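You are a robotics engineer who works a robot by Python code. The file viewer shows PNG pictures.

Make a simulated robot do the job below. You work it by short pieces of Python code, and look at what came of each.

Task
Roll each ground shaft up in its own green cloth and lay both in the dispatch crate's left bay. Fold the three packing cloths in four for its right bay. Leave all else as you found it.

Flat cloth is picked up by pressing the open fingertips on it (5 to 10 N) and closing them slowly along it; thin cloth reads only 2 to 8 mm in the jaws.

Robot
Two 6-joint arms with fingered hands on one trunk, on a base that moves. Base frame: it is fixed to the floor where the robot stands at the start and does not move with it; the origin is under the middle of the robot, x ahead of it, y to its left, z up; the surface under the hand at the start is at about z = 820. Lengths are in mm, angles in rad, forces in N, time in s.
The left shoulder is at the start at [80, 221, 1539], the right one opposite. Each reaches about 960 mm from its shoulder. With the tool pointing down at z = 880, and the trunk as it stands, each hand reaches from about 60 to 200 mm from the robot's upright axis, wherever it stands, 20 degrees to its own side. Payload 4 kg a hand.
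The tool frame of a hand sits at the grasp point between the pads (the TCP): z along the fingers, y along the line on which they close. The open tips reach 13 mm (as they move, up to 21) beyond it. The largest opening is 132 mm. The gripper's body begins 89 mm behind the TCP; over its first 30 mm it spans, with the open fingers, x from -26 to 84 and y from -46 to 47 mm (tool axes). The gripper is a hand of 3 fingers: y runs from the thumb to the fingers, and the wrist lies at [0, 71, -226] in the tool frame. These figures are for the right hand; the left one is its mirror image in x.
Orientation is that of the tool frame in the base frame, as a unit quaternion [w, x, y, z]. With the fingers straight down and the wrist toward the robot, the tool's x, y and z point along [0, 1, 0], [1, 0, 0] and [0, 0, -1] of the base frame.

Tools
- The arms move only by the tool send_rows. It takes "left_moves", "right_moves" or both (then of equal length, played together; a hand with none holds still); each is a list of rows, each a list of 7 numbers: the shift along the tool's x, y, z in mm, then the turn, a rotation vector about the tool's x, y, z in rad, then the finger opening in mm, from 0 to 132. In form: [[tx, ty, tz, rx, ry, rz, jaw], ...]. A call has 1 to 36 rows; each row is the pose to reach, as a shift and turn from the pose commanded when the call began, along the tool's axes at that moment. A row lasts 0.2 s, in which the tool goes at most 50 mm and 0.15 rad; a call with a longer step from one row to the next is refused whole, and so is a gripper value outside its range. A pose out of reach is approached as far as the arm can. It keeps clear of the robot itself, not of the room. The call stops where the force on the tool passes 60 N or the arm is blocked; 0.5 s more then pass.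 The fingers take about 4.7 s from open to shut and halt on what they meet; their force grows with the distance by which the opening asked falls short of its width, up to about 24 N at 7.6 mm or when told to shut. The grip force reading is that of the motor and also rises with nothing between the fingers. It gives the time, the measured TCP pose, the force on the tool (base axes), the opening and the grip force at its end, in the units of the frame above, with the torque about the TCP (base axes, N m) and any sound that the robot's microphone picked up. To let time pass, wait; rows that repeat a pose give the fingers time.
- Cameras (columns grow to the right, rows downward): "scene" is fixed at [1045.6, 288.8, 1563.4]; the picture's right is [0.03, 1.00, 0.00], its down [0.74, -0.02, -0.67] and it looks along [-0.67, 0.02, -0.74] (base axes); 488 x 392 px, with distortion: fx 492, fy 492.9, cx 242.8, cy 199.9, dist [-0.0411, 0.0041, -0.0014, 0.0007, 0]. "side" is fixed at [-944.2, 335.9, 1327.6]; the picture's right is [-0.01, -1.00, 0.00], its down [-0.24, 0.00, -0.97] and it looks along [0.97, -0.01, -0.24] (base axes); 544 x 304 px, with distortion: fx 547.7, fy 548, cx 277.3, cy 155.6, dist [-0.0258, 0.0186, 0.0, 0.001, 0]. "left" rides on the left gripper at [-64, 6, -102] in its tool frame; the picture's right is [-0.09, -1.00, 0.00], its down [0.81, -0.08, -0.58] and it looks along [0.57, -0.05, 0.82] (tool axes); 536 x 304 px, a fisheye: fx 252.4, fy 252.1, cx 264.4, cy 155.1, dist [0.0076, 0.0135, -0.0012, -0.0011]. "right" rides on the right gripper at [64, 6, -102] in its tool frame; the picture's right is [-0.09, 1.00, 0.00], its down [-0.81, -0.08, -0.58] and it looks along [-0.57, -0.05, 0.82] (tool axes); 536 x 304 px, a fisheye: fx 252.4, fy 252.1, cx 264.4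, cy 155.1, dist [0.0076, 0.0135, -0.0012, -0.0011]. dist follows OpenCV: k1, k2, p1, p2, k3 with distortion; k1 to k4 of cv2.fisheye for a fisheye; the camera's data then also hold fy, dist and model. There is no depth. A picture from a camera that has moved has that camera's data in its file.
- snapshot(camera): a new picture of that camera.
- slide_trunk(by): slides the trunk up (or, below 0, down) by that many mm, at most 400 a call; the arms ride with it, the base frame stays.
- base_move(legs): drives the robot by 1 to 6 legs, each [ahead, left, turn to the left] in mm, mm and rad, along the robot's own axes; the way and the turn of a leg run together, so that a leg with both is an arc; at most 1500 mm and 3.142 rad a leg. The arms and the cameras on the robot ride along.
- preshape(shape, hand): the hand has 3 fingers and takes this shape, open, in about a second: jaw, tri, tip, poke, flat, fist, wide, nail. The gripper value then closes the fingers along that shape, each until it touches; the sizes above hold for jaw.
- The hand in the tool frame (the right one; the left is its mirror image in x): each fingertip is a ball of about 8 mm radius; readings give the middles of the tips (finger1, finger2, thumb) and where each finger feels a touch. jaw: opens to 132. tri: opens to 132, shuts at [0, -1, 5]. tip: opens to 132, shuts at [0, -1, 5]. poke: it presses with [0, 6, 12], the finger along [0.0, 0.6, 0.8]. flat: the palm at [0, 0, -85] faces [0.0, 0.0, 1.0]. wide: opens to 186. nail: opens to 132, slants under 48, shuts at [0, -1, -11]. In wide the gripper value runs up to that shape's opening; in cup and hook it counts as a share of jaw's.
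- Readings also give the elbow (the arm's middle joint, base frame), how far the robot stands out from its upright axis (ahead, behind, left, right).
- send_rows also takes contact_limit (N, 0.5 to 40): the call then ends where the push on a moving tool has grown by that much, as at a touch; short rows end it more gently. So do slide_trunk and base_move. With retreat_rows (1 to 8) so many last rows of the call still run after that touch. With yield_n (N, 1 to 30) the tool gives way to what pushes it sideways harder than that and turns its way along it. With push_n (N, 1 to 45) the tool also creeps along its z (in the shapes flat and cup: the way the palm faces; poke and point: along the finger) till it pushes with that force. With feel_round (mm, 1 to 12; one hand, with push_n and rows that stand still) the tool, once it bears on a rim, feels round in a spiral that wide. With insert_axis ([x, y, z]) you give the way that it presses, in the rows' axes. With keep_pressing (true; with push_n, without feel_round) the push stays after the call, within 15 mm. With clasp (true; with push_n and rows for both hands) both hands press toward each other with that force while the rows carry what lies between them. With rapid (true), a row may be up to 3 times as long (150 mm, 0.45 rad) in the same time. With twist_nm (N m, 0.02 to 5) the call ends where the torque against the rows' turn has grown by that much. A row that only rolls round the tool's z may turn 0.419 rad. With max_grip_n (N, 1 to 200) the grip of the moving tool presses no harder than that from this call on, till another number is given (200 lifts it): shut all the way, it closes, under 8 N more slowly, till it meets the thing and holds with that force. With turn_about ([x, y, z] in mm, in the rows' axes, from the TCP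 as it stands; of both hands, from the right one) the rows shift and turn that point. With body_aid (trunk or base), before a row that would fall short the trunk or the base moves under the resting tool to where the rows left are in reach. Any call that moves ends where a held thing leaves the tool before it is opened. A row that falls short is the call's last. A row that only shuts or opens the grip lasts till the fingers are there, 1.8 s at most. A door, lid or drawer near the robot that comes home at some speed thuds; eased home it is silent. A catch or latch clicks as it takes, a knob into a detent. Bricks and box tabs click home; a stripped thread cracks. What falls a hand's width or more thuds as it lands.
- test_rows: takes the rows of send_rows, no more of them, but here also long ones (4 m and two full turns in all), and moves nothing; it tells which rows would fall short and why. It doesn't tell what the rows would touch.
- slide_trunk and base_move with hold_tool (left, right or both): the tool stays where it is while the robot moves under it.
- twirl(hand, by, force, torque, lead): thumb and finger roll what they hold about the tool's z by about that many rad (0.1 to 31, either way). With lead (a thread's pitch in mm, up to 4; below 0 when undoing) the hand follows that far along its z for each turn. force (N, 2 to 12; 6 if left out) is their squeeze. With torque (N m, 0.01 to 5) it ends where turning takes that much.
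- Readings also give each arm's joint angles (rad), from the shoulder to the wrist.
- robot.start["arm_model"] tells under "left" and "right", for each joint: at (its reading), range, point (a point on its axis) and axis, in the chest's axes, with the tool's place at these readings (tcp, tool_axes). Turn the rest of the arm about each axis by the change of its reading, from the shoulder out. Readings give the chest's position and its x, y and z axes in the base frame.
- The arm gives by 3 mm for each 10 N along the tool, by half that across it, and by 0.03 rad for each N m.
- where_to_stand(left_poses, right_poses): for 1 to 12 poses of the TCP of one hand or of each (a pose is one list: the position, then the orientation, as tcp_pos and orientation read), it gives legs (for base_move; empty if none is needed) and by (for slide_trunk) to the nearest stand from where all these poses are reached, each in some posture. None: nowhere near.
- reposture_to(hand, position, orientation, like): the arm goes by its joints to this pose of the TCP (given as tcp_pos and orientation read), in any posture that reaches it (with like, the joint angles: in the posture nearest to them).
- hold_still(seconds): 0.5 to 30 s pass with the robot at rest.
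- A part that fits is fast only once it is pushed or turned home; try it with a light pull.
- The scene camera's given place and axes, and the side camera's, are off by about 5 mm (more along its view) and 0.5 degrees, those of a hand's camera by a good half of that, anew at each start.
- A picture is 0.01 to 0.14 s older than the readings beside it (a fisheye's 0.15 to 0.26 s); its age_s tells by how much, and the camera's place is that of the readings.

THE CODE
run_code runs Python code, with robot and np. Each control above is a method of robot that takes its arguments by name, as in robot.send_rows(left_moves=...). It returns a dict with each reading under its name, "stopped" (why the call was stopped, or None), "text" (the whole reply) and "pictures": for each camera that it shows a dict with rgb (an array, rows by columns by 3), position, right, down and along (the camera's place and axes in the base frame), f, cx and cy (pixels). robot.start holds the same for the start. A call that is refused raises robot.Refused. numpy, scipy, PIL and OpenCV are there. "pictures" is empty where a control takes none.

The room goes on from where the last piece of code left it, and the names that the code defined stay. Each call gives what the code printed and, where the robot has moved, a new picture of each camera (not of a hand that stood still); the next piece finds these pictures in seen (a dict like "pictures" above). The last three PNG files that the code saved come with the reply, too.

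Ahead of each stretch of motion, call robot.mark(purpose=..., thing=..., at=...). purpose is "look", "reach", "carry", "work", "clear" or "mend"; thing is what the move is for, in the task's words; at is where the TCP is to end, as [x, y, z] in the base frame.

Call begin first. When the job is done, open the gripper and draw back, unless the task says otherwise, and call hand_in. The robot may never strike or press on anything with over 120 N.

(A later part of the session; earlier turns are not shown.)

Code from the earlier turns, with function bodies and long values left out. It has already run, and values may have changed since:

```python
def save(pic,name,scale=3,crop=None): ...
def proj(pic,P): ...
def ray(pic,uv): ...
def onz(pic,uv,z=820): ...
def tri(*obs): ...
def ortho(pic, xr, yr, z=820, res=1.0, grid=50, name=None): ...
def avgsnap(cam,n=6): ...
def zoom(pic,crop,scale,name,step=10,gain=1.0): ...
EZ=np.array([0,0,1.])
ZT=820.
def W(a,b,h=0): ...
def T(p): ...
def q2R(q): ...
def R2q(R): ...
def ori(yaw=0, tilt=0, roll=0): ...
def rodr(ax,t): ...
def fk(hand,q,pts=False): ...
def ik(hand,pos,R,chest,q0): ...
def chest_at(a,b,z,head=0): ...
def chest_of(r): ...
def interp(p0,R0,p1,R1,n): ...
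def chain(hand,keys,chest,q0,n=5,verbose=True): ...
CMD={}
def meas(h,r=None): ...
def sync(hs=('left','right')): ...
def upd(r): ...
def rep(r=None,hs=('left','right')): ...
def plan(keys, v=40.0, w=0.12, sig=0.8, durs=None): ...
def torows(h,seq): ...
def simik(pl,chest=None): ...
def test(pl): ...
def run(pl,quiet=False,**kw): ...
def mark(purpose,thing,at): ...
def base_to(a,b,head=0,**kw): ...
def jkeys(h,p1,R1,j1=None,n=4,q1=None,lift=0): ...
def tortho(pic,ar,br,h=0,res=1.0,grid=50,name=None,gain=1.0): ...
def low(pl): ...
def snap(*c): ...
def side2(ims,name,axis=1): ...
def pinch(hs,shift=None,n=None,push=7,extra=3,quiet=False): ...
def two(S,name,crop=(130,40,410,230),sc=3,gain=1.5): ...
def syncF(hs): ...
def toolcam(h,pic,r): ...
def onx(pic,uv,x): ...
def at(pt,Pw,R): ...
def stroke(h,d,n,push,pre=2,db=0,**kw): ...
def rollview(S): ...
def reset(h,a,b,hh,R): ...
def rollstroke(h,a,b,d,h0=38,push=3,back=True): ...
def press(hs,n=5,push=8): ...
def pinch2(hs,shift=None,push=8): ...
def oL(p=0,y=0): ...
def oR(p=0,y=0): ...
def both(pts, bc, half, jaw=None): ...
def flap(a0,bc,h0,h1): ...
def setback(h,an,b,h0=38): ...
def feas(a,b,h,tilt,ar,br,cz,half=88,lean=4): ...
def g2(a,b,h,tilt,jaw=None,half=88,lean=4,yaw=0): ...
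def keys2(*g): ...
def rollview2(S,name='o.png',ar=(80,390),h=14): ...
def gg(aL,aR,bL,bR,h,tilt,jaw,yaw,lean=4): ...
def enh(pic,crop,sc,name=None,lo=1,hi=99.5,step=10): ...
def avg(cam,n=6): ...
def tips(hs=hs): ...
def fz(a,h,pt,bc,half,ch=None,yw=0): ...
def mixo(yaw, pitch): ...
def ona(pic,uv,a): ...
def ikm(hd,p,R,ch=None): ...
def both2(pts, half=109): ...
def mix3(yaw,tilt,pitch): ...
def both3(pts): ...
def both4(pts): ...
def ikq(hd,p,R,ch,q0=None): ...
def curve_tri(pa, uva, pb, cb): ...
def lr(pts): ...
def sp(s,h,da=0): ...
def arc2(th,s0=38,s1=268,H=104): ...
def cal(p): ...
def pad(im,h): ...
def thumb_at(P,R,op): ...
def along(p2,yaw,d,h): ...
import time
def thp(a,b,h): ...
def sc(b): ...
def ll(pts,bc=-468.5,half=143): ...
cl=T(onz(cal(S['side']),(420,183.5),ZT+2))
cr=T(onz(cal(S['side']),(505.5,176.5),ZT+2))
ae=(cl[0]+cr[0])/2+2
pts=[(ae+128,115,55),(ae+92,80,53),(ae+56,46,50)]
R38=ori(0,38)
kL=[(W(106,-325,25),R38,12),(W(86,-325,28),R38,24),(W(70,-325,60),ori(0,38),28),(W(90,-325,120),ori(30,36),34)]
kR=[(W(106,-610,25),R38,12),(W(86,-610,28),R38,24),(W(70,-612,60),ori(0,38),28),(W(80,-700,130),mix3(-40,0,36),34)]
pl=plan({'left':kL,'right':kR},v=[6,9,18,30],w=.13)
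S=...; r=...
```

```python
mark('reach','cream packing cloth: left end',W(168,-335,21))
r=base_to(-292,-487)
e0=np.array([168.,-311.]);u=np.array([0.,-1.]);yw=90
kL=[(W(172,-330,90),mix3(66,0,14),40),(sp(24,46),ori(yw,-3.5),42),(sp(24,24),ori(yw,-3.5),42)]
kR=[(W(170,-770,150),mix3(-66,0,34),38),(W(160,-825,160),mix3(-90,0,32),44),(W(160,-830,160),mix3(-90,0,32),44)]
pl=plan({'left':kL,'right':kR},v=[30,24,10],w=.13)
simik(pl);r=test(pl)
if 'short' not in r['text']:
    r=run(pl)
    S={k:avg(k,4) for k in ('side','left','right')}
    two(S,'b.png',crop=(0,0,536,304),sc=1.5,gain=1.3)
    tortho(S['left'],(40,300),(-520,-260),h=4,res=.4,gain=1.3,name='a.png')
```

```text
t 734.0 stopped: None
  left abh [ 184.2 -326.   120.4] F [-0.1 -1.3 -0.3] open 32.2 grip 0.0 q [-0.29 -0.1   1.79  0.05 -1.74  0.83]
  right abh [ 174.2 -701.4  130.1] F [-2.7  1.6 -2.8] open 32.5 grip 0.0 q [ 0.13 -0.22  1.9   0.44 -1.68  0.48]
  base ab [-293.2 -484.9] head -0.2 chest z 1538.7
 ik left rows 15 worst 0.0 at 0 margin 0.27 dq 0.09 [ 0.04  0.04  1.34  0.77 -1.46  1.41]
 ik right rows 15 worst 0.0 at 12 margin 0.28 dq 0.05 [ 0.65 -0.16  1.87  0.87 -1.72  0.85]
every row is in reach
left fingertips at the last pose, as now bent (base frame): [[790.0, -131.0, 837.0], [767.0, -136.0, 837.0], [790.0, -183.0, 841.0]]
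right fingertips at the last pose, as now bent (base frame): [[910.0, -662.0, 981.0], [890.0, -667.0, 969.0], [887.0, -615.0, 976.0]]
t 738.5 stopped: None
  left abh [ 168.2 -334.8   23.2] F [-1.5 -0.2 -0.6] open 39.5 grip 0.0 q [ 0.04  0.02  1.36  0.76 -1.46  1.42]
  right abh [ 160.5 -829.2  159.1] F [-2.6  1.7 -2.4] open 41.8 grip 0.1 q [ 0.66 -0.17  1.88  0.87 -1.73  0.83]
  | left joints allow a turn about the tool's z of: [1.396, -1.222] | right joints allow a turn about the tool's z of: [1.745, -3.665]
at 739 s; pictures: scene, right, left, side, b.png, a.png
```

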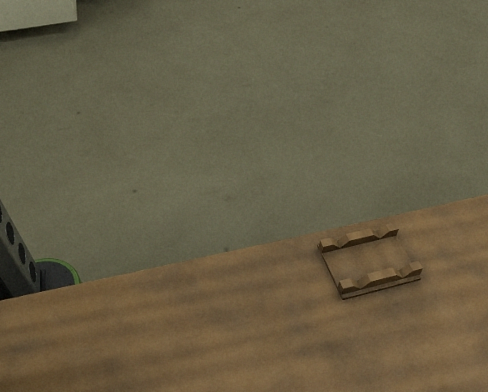

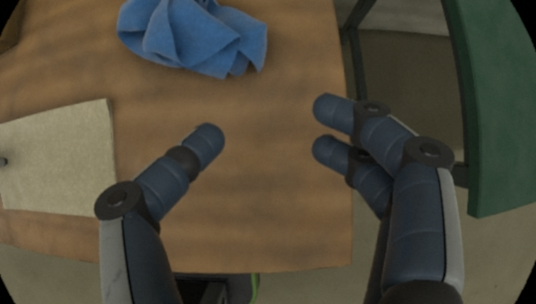

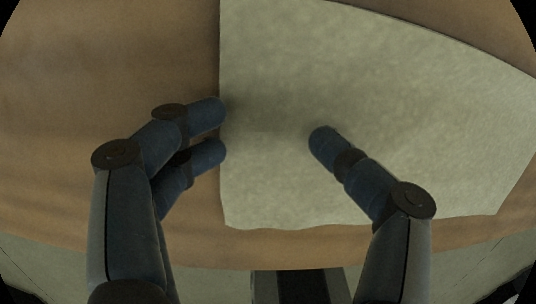

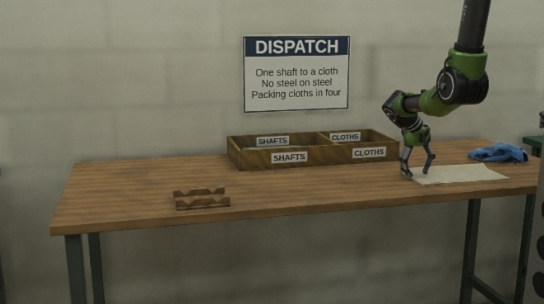

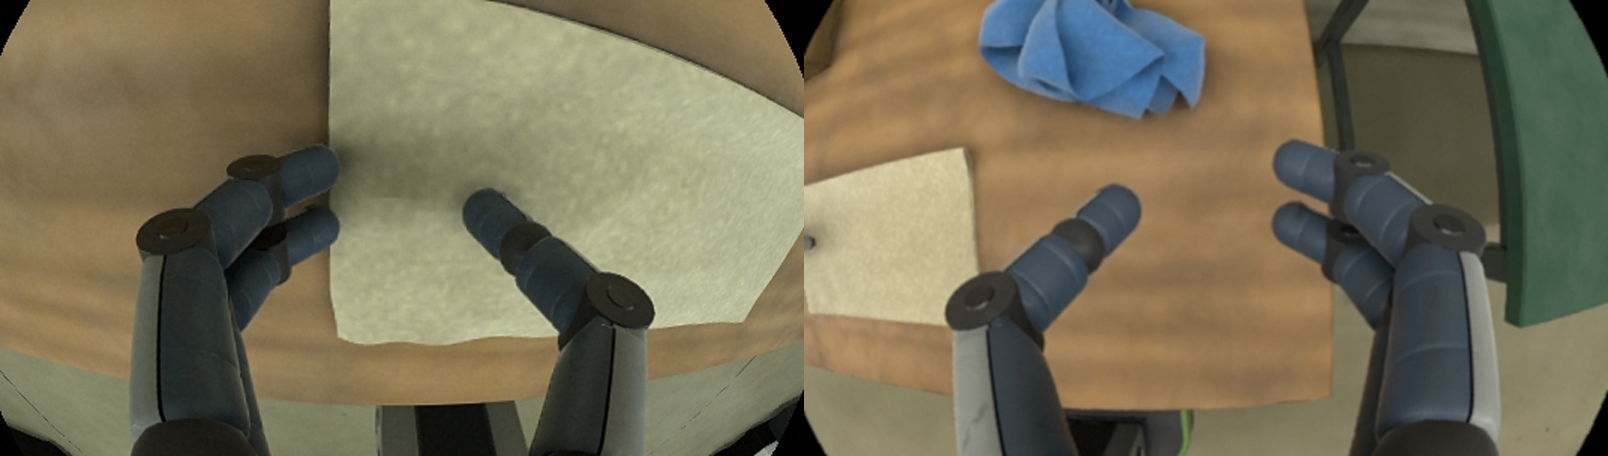

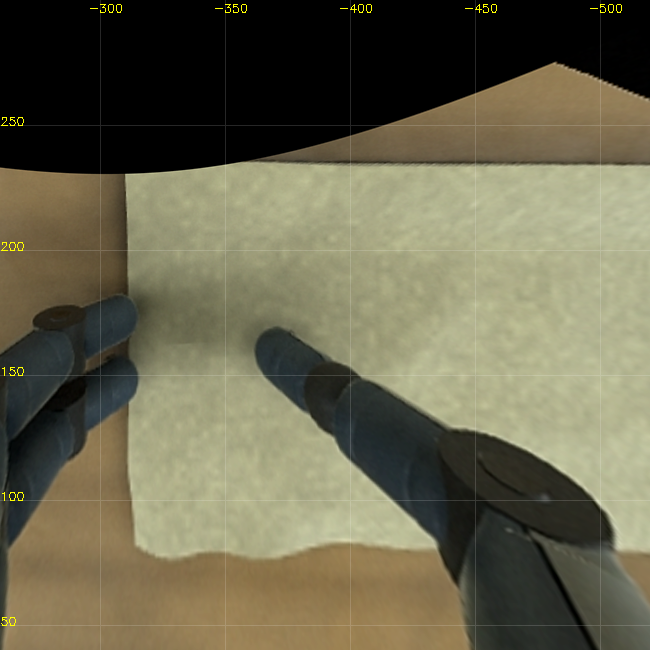

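```python
e0=np.array([163.,-310.])
r=run(plan({'left':[(sp(23.5,18),ori(yw,-3.5),42)]},v=6,sig=.3),quiet=True)
r=press(['left'],n=5,push=7);rep(r,['left']);syncF(['left'])
mark('work','cream packing cloth: pinch the left end',sp(36,14))
r=pinch2(['left'],{'left':-12},push=7)
S={k:avg(k,3) for k in ('side','left')}
enh(S['left'],(120,0,460,260),3,'a.png',step=20)
enh(S['side'],(380,130,524,200),7,'c.png',step=20);
```

```text
t 741.1 stopped: None
  left abh [ 162.8 -333.5   15.8] F [-2.4 -0.2  7. ] open 41.0 grip 0.0 q [ 0.04  0.02  1.35  0.76 -1.44  1.4 ]
  | left_mean force: [-1.81, 0.17, 5.43] | left_touch: [[-10.8, 27.3, 13.9], [11.6, 28.9, 14.5], -] | right_mean force: [-2.78, 1.22, -2.45] | left joints allow a turn about the tool's z of: [4.712, -1.222]
t 745.2 stopped: None
  left abh [ 163.6 -345.3   11.8] F [-1.6  3.2  7.8] open 8.8 grip 24.5 q [ 0.01  0.02  1.33  0.77 -1.42  1.41]
  | left_mean force: [-1.59, 2.31, 5.28] | left_touch: [[-10.2, 5.4, 11.3], -, -] | right_mean force: [-2.9, 1.15, -3.0] | left joints allow a turn about the tool's z of: [4.712, -1.222]
  tips [[-12.6, 7.0, 3.1], [12.5, 6.0, 1.6], [0.3, -3.4, 0.4]]
at 745 s; pictures: scene, left, side, a.png, c.png
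```

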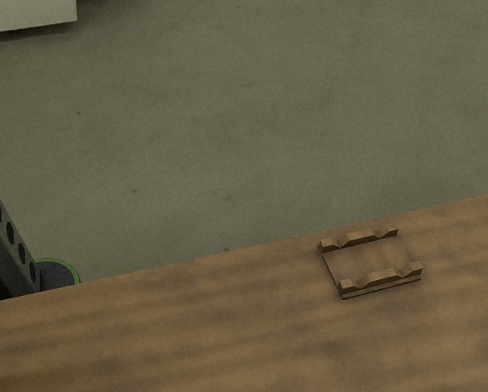

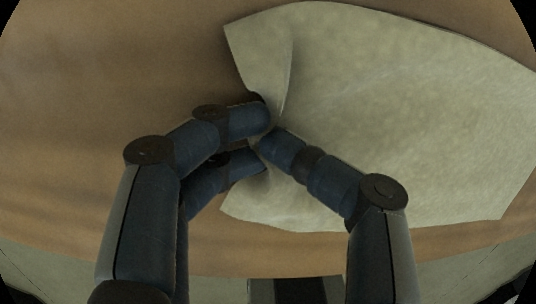

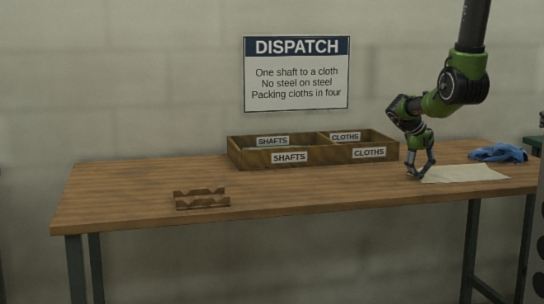

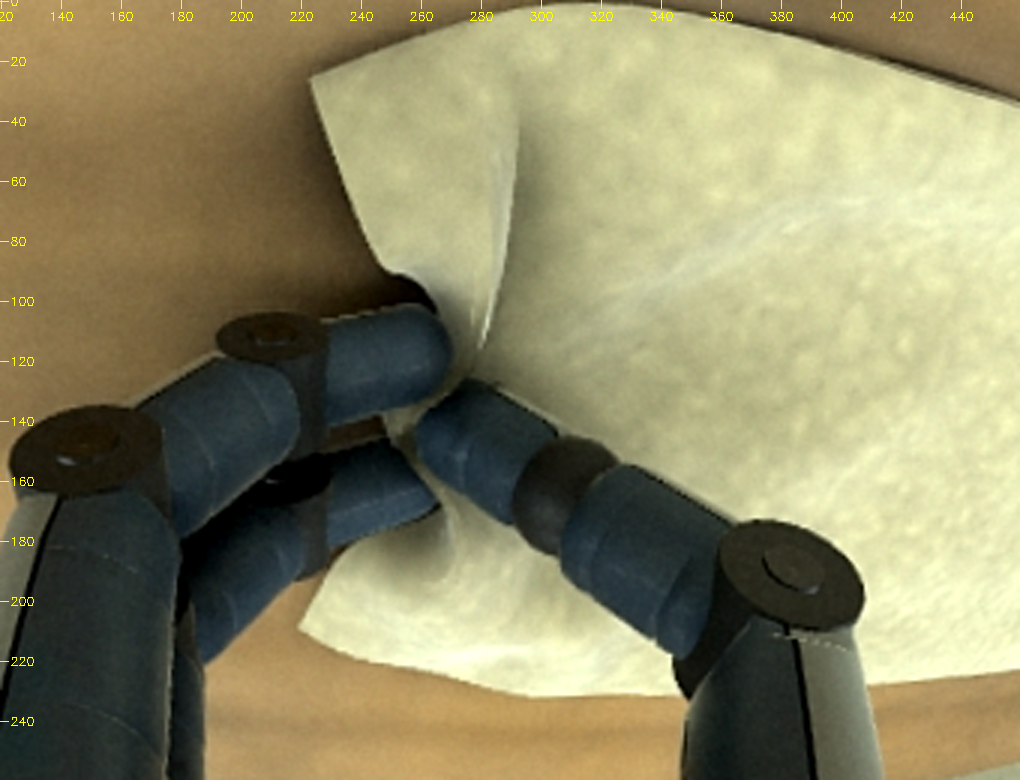

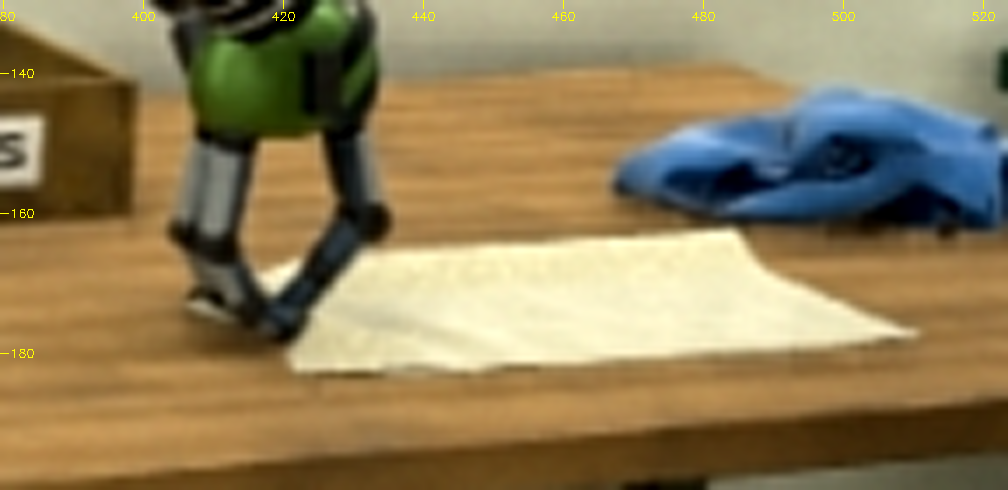

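```python
def arck(ths,s1=272):
    out=[]
    for th in ths:
        s,h=arc2(th,38,s1,104);out.append((sp(s,h),ori(yw,-3.5+41.5*th/180),0))
    return out
pl=plan({'left':arck([8,20,40,60,80,100])},v=[6,12,18,18,18,18],w=.1)
simik(pl);r=test(pl)
if 'short' not in r['text']:
    mark('work','cream packing cloth: second fold',sp(272,32))
    r=run(pl)
    S={k:avg(k,3) for k in ('side','left','right')}
    two(S,'b.png',crop=(0,0,536,304),sc=1.5,gain=1.3)
    enh(S['side'],(390,110,534,200),7,'c.png',step=20);
```

```text
ik left rows 17 worst 0.0 at 1 margin 0.49 dq 0.07 [-0.54  0.16  1.53  0.31 -1.5   2.12]
every row is in reach
left fingertips at the last pose, as now bent (base frame): [[823.0, -295.0, 939.0], [800.0, -302.0, 940.0], [814.0, -309.0, 938.0]]
t 749.1 stopped: None
  left abh [ 162.4 -485.2  120. ] F [-0.7 -1.1 -1. ] open 6.2 grip 23.5 q [-0.55  0.14  1.55  0.31 -1.5   2.13]
  | left joints allow a turn about the tool's z of: [0.873, -0.698]
at 749 s; pictures: scene, left, side, b.png, c.png
```

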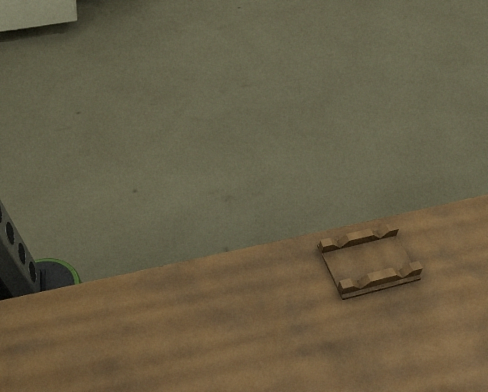

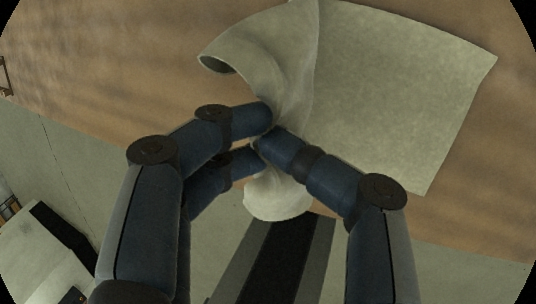

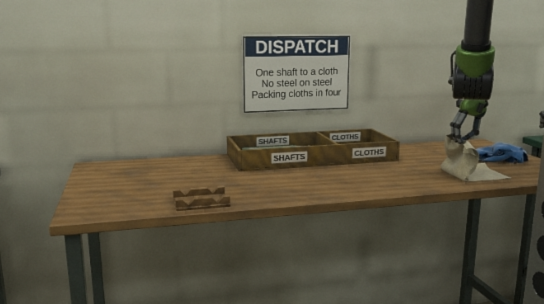

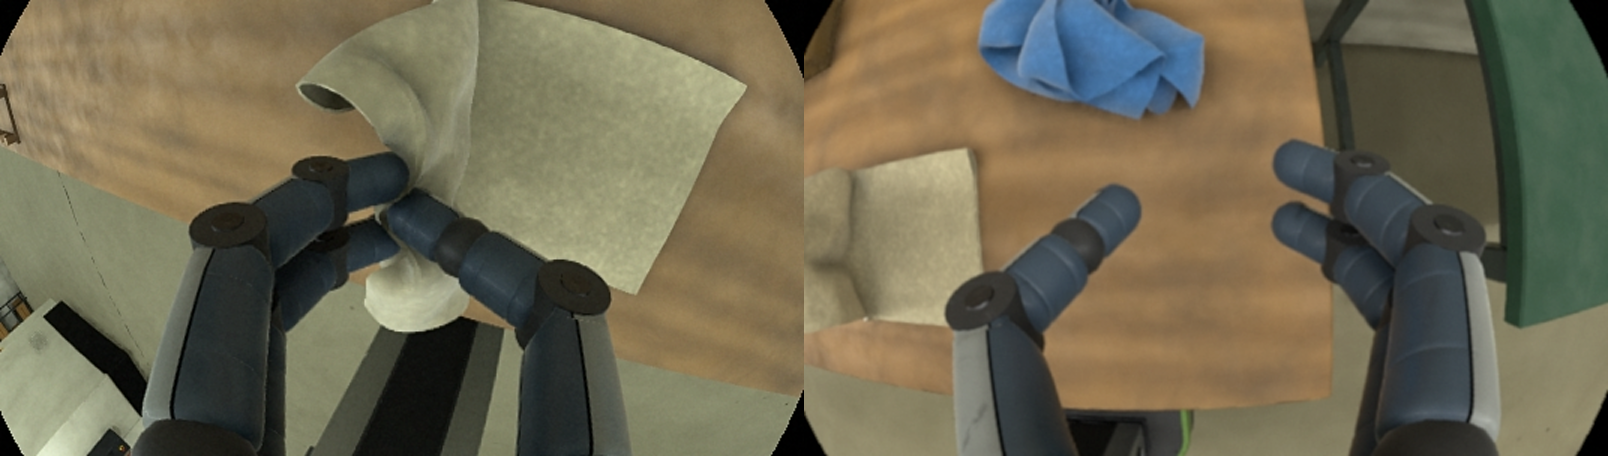

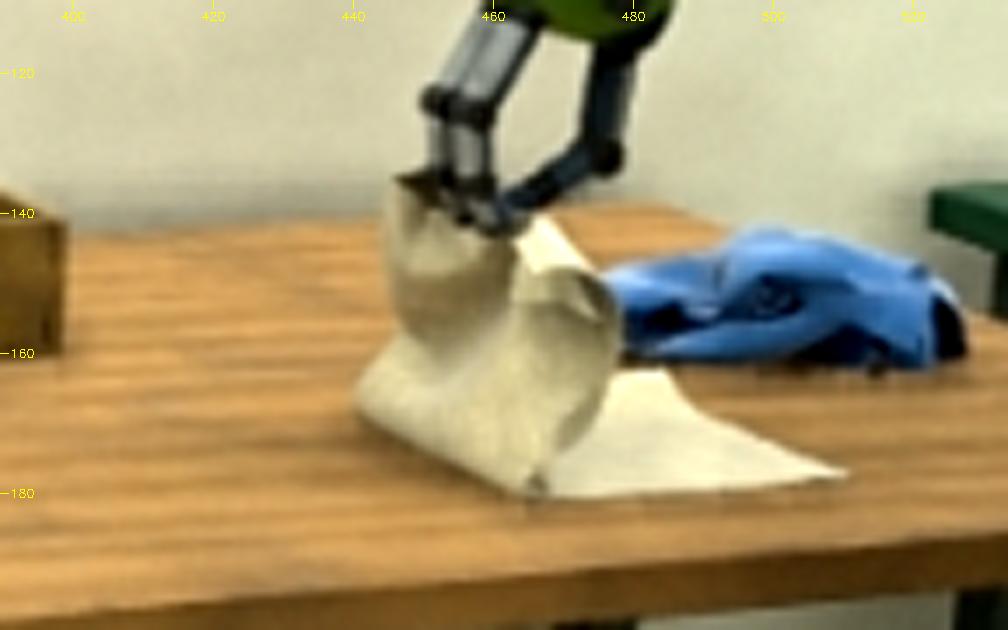

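```python
print(T(onz(cal(S['side']),(441,166),ZT+8)).round(0),T(onz(cal(S['side']),(466,180),ZT+3)).round(0),T(onz(S['left'],(497,58),ZT+8)).round(0),T(onz(S['left'],(424,196),ZT+3)).round(0))
k=[(sp(205,100),ori(yw,25),0),(sp(240,72),ori(yw,31),0),(sp(262,48),ori(yw,36),0),(sp(272,33),ori(yw,38),0)]
pl=plan({'left':k},v=[16,16,12,9],w=.1)
simik(pl);r=test(pl)
if 'short' not in r['text']:
    r=run(pl)
    S={k:avg(k,4) for k in ('side','left','right')}
    two(S,'b.png',crop=(0,0,536,304),sc=1.5,gain=1.3)
    enh(S['side'],(420,120,534,200),9,'c.png',step=20);
    tortho(S['left'],(40,300),(-700,-420),h=8,res=.4,gain=1.3,name='a.png')
```

```text
[ 249. -474.    8.] [  90. -470.    3.] [ 229. -638.    8.] [  74. -632.    3.]
 ik left rows 13 worst 0.0 at 7 margin 0.34 dq 0.14 [-0.81  0.69  0.38  0.03 -1.04  2.37]
every row is in reach
left fingertips at the last pose, as now bent (base frame): [[846.0, -390.0, 854.0], [823.0, -396.0, 854.0], [837.0, -402.0, 850.0]]
t 753.1 stopped: None
  left abh [ 162.3 -582.5   32. ] F [-0.2 -0.4  0.3] open 6.2 grip 24.2 q [-0.82  0.65  0.46  0.03 -1.08  2.38]
  | left joints allow a turn about the tool's z of: [0.0, -0.524]
at 753 s; pictures: scene, left, side, b.png, c.png, a.png
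```

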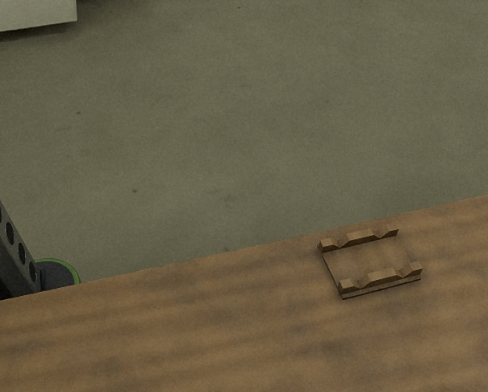

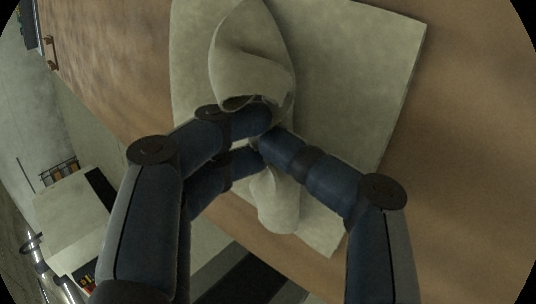

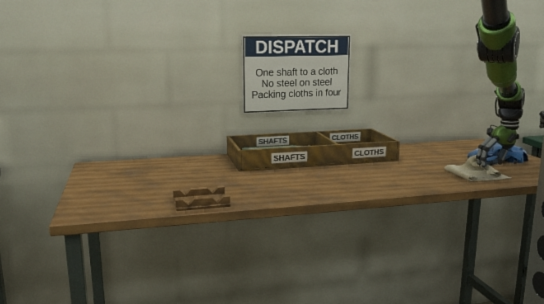

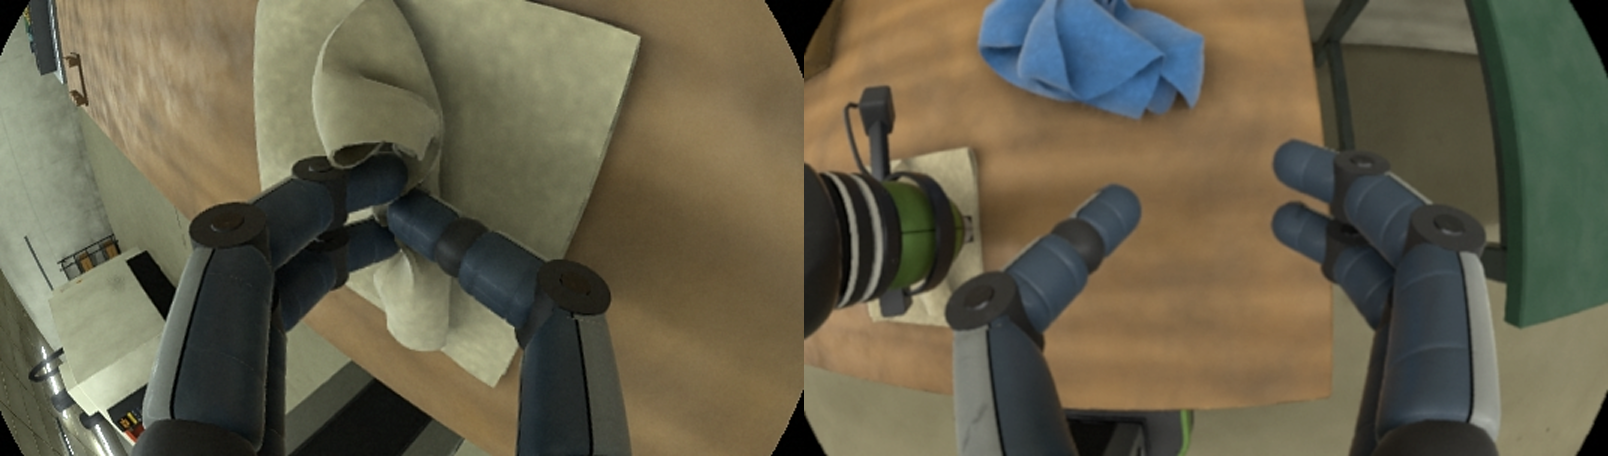

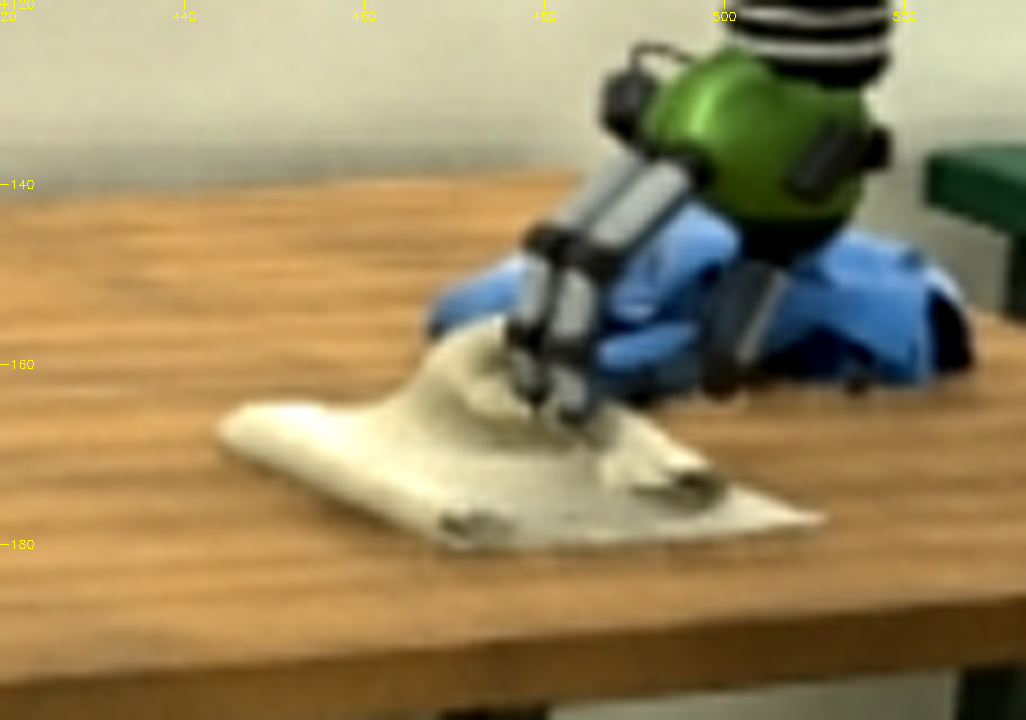

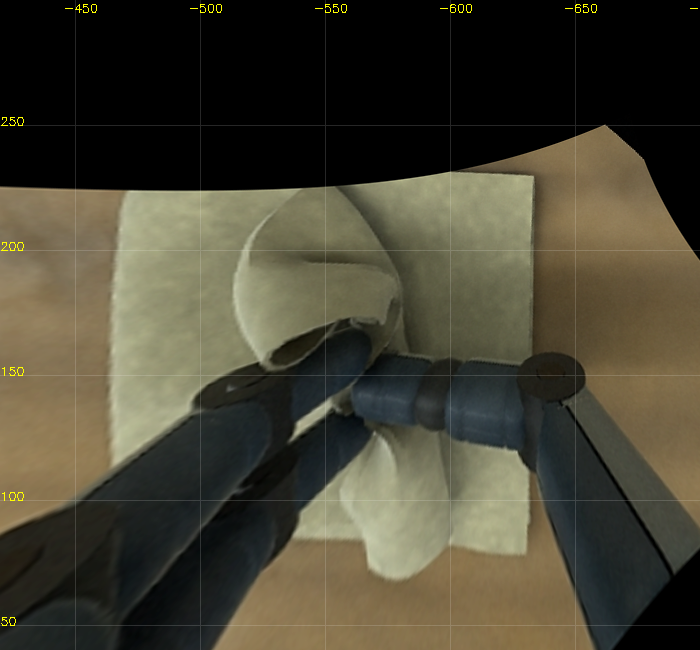

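```python
k=[(sp(274,32,2),ori(yw,35),14),(sp(283,31,5),ori(yw,28),22),(sp(306,29,10),ori(yw,14),24),(sp(334,27,14),ori(yw,0),24),(sp(342,50,12),ori(yw,0),24),(sp(300,120,0),mix3(90,0,10),24)]
pl=plan({'left':k},v=[6,8,10,10,14,26],w=.1)
simik(pl);r=test(pl)
if 'short' not in r['text']:
    mark('work','cream packing cloth: sweep the lip flat',sp(334,27,14))
    r=run(pl)
    S={k:avg(k,4) for k in ('side','left','right')}
    two(S,'b.png',crop=(0,0,536,304),sc=1.5,gain=1.3)
    enh(S['side'],(420,120,534,200),9,'c.png',step=20);
    tortho(S['left'],(40,300),(-700,-420),h=8,res=.4,gain=1.3,name='a.png')
```

```text
ik left rows 17 worst 0.0 at 9 margin 0.37 dq 0.16 [-0.68  0.14  1.51  0.49 -1.11  2.09]
every row is in reach
left fingertips at the last pose, as now bent (base frame): [[853.0, -418.0, 939.0], [830.0, -423.0, 934.0], [843.0, -430.0, 940.0]]
t 756.9 stopped: None
  left abh [ 163.  -609.8  119.9] F [-0.7 -0.5 -0.4] open 25.0 grip 0.0 q [-0.68  0.13  1.52  0.48 -1.11  2.1 ]
  | left joints allow a turn about the tool's z of: [1.571, -0.698]
at 757 s; pictures: scene, left, side, b.png, c.png, a.png
```

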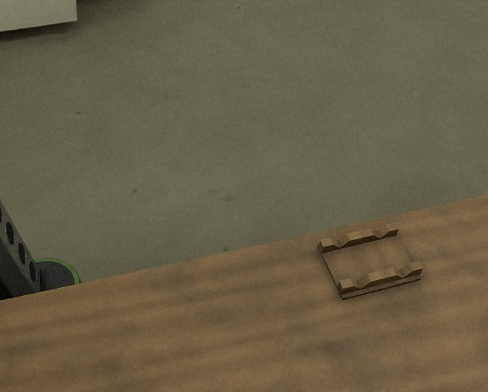

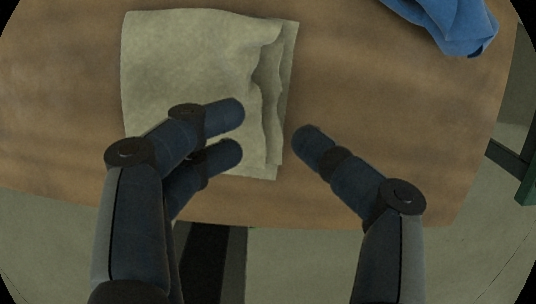

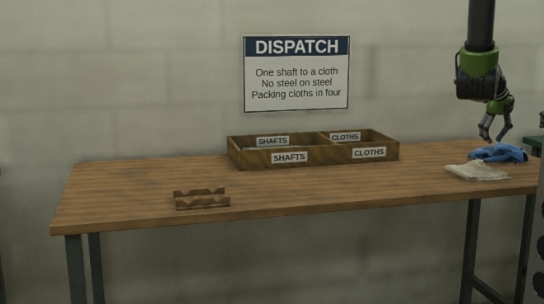

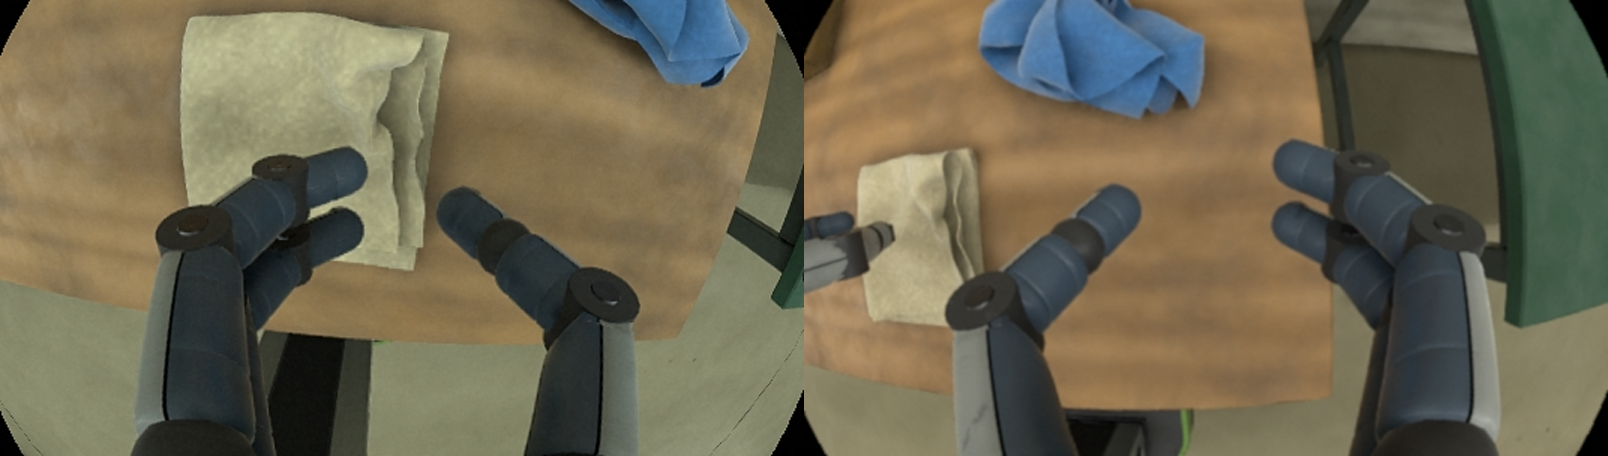

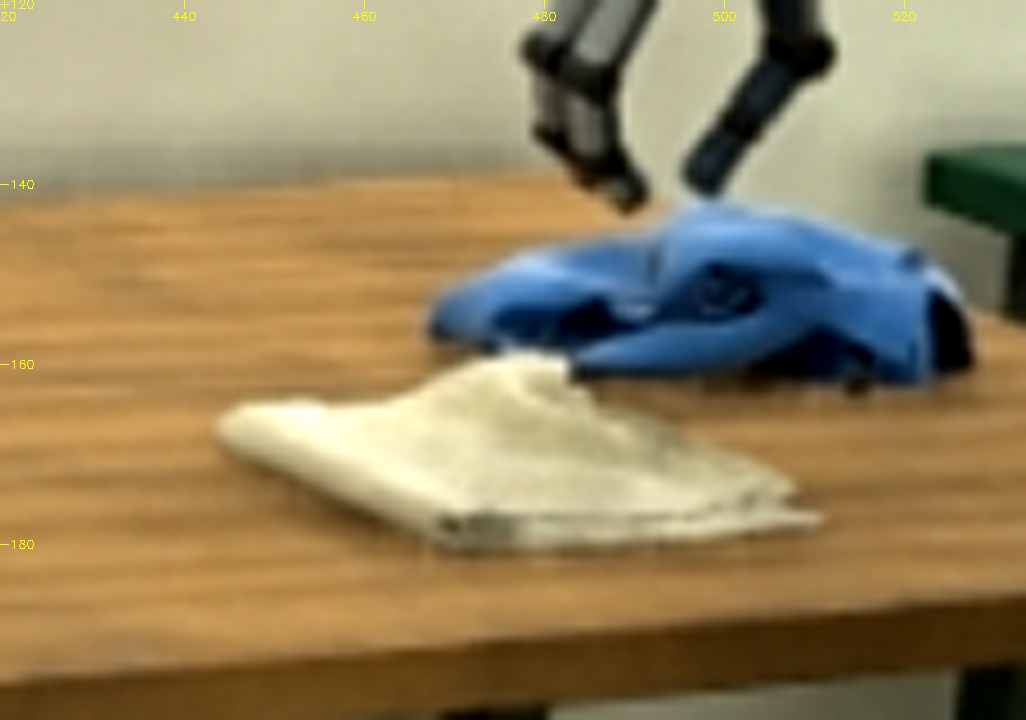

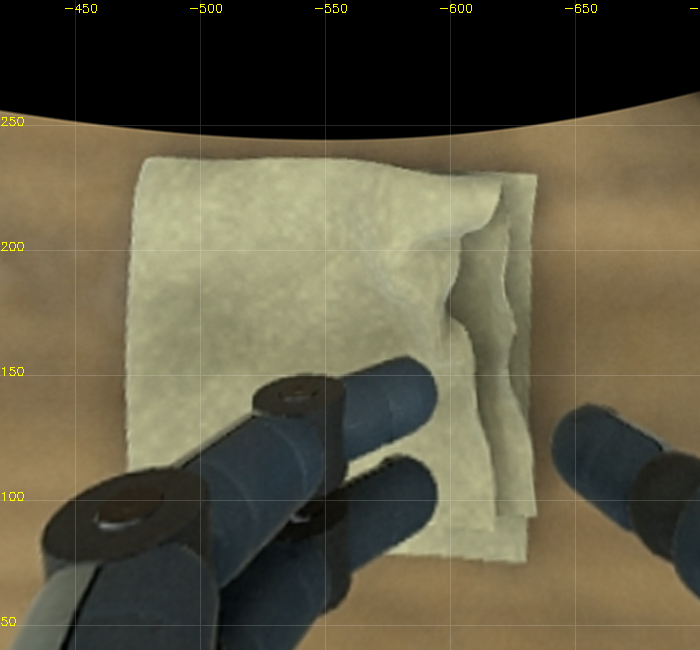

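```python
k=[(W(158,-520,80),mix3(90,-6,4),34),(W(157,-488,48),ori(90,-10),34),(W(157,-487,27),ori(90,-10),34)]
pl=plan({'left':k},v=[28,18,9],w=.1)
simik(pl);r=test(pl)
if 'short' not in r['text']:
    mark('reach','folded cream cloth: spine',k[-1][0])
    r=run(pl)
    S={k_:avg(k_,3) for k_ in ('side','left')}
    enh(S['left'],(120,0,536,280),2.5,'a.png',step=20)
    enh(S['side'],(420,120,534,200),7,'c.png',step=20);
```

```text
ik left rows 11 worst 0.0 at 5 margin 0.77 dq 0.08 [-0.29  0.06  1.29  0.9  -1.21  1.59]
every row is in reach
left fingertips at the last pose, as now bent (base frame): [[815.0, -287.0, 838.0], [792.0, -293.0, 838.0], [813.0, -329.0, 846.0]]
t 760.2 stopped: None
  left abh [ 156.1 -486.8   25.9] F [-1.   0.1 -1. ] open 34.8 grip 0.1 q [-0.3   0.05  1.31  0.9  -1.21  1.6 ]
  | left joints allow a turn about the tool's z of: [5.061, -1.047]
at 760 s; pictures: scene, left, side, a.png, c.png
```

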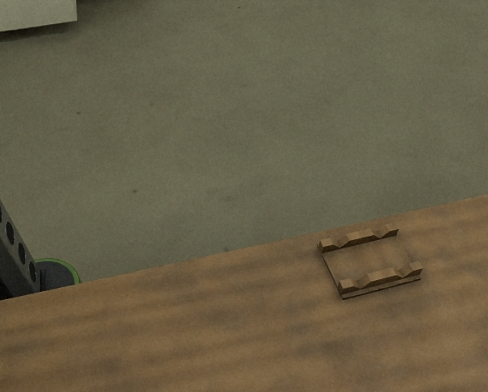

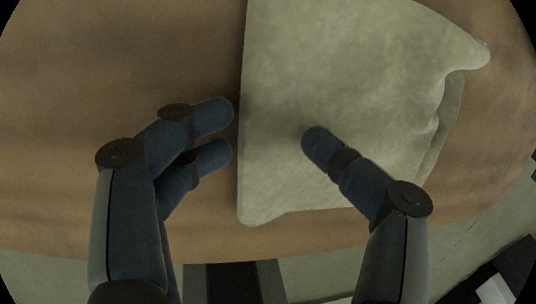

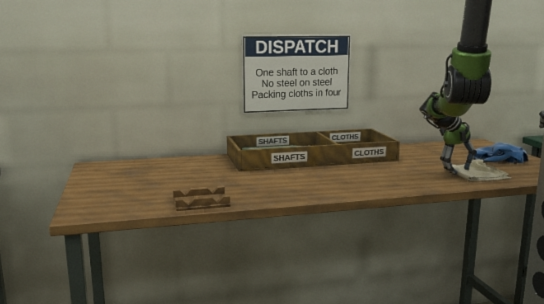

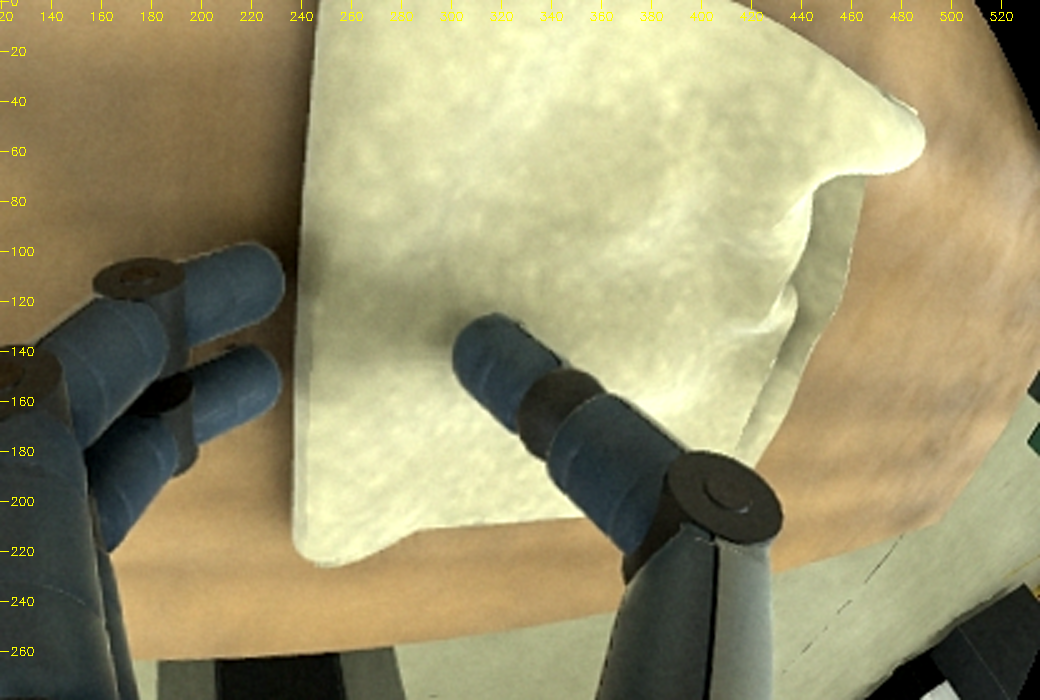

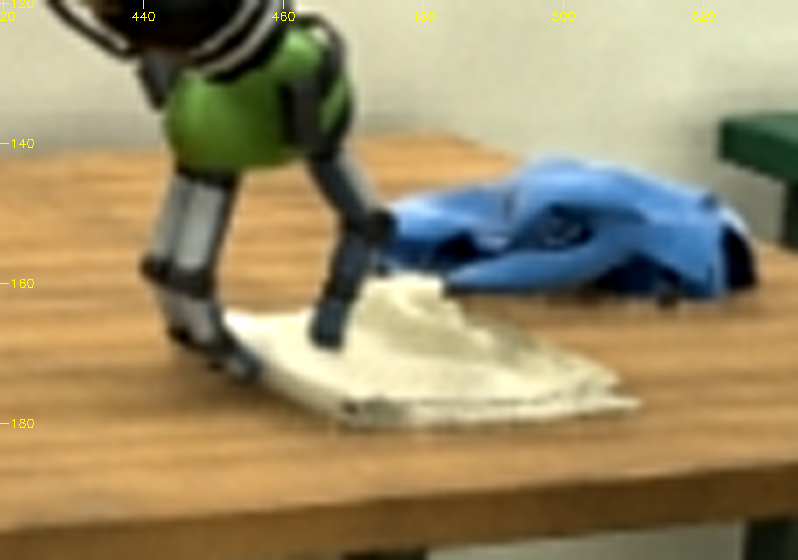

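```python
r=run(plan({'left':[(W(157,-487,20),ori(90,-10),34)]},v=6,sig=.3),quiet=True)
r=press(['left'],n=5,push=7);rep(r,['left']);syncF(['left'])
r=pinch2(['left'],{'left':-8},push=6)
p,R=CMD['left'];print(T(p))
k=[(p+EZ*10,R,0),(W(157,-503,50),ori(90,-8),0),(W(157,-525,105),mix3(90,-4,4),0)]
pl=plan({'left':k},v=[5,12,16],w=.1)
simik(pl)
if r['left_opening']>6:
    mark('carry','folded cream cloth: to the right bay',W(508,-200,45))
    r=run(pl)
S={k_:avg(k_,3) for k_ in ('side','left','right')}
two(S,'b.png',crop=(0,0,536,304),sc=1.5,gain=1.3)
enh(S['side'],(420,110,534,200),8,'c.png',step=20);
```

```text
t 762.8 stopped: None
  left abh [ 156.8 -487.7   18.1] F [-3.5  2.5  8. ] open 35.0 grip 0.0 q [-0.3   0.06  1.27  0.9  -1.18  1.58]
  | left_mean force: [-3.21, 1.49, 6.3] | left_touch: [[-12.9, 23.6, 14.9], [10.4, 24.4, 14.2], -] | right_mean force: [-2.85, 1.11, -2.97] | left joints allow a turn about the tool's z of: [5.061, -1.047]
t 767.2 stopped: None
  left abh [ 156.3 -496.5   12.7] F [-1.5  3.   5.8] open 8.5 grip 23.9 q [-0.32  0.07  1.24  0.92 -1.16  1.57]
  | left_mean force: [-1.94, 1.93, 3.76] | left_touch: [[-13.2, 4.7, 11.7], [10.3, 5.2, 12.0], -] | right_mean force: [-2.8, 0.9, -2.84] | left joints allow a turn about the tool's z of: [5.061, -1.047]
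  tips [[-11.8, 8.0, 3.0], [11.7, 7.6, 3.0], [0.3, -7.1, 0.7]]
[ 156.49761385 -497.17141332   10.90877289]
 ik left rows 11 worst 0.0 at 1 margin 0.76 dq 0.06 [-0.45  0.03  1.58  0.69 -1.25  1.9 ]
t 769.9 stopped: None
  left abh [ 156.7 -525.   104.3] F [-1.3  0.3 -1.4] open 7.8 grip 23.6 q [-0.46  0.02  1.6   0.69 -1.25  1.9 ]
  | left joints allow a turn about the tool's z of: [1.222, -0.873]
at 770 s; pictures: scene, left, side, b.png, c.png
```

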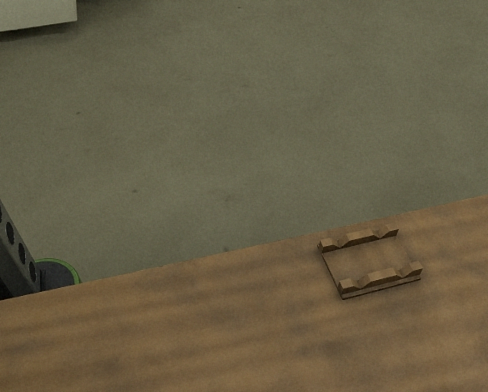

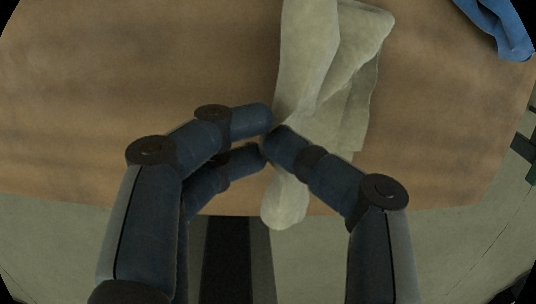

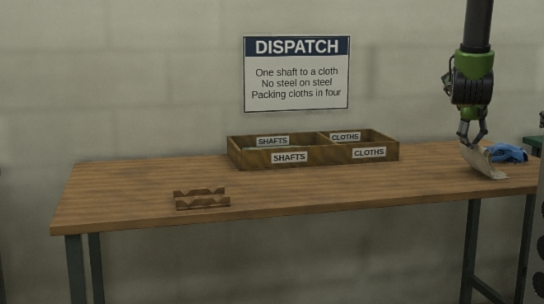

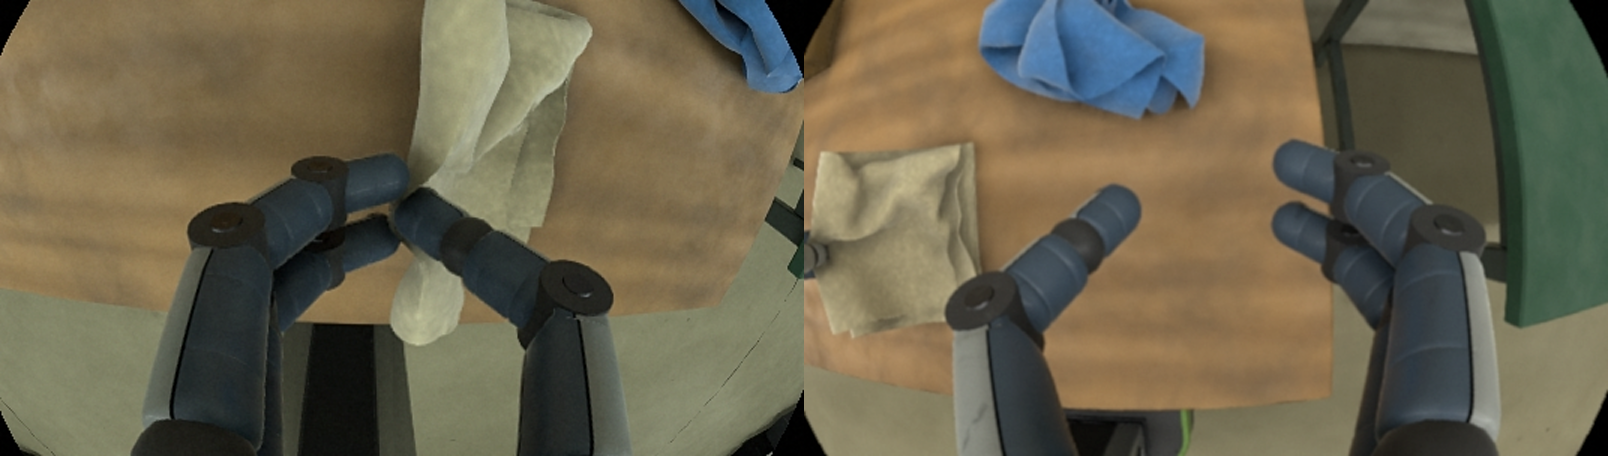

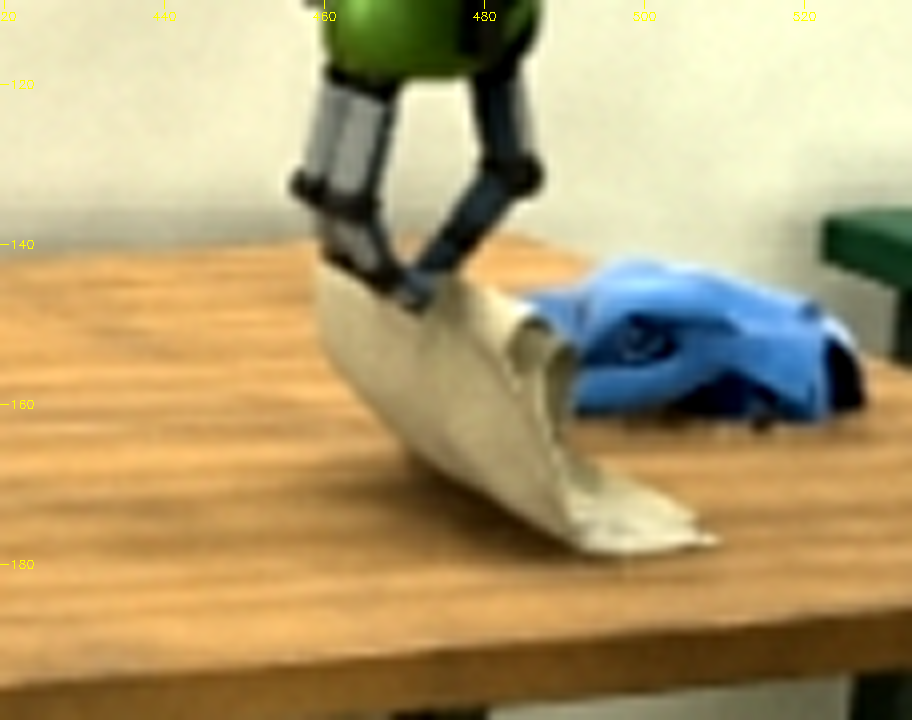

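```python
k=[(W(160,-540,170),mix3(90,-2,8),0),(W(175,-500,240),mix3(90,-4,12),0),(W(200,-440,282),mix3(90,-8,14),0)]
pl=plan({'left':k},v=[16,20,20],w=.1)
simik(pl);r=test(pl)
if 'short' not in r['text']:
    r=run(pl)
    r=base_to(-62,-420)
    time.sleep(1.2)
    S={k_:avg(k_,3) for k_ in ('side','left','right')}
    SI=S
    two(S,'b.png',crop=(0,0,536,304),sc=1.5,gain=1.3)
    enh(S['side'],(320,50,480,180),6,'c.png',step=20);
```

```text
ik left rows 15 worst 0.0 at 0 margin 0.37 dq 0.05 [-0.2   0.04  2.06  0.77 -1.64  1.91]
every row is in reach
left fingertips at the last pose, as now bent (base frame): [[849.0, -245.0, 1101.0], [827.0, -249.0, 1095.0], [840.0, -259.0, 1102.0]]
t 773.2 stopped: None
  left abh [ 199.4 -440.8  281.9] F [-1.4 -0.4 -0.7] open 7.8 grip 23.6 q [-0.2   0.03  2.08  0.77 -1.64  1.92]
  | left joints allow a turn about the tool's z of: [0.524, -1.047]
t 776.0 stopped: None
  left abh [ 427.2 -378.5  282.2] F [-1.  -0.4 -1.6] open 7.5 grip 23.6 q [-0.2   0.03  2.08  0.77 -1.64  1.92]
  right abh [ 387.2 -767.7  159.8] F [-2.8  1.8 -2.6] open 41.8 grip 0.2 q [ 0.66 -0.17  1.88  0.87 -1.73  0.84]
  base ab [ -59.4 -418.5] head -0.3 chest z 1538.7
at 778 s; pictures: scene, right, left, side, b.png, c.png
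```

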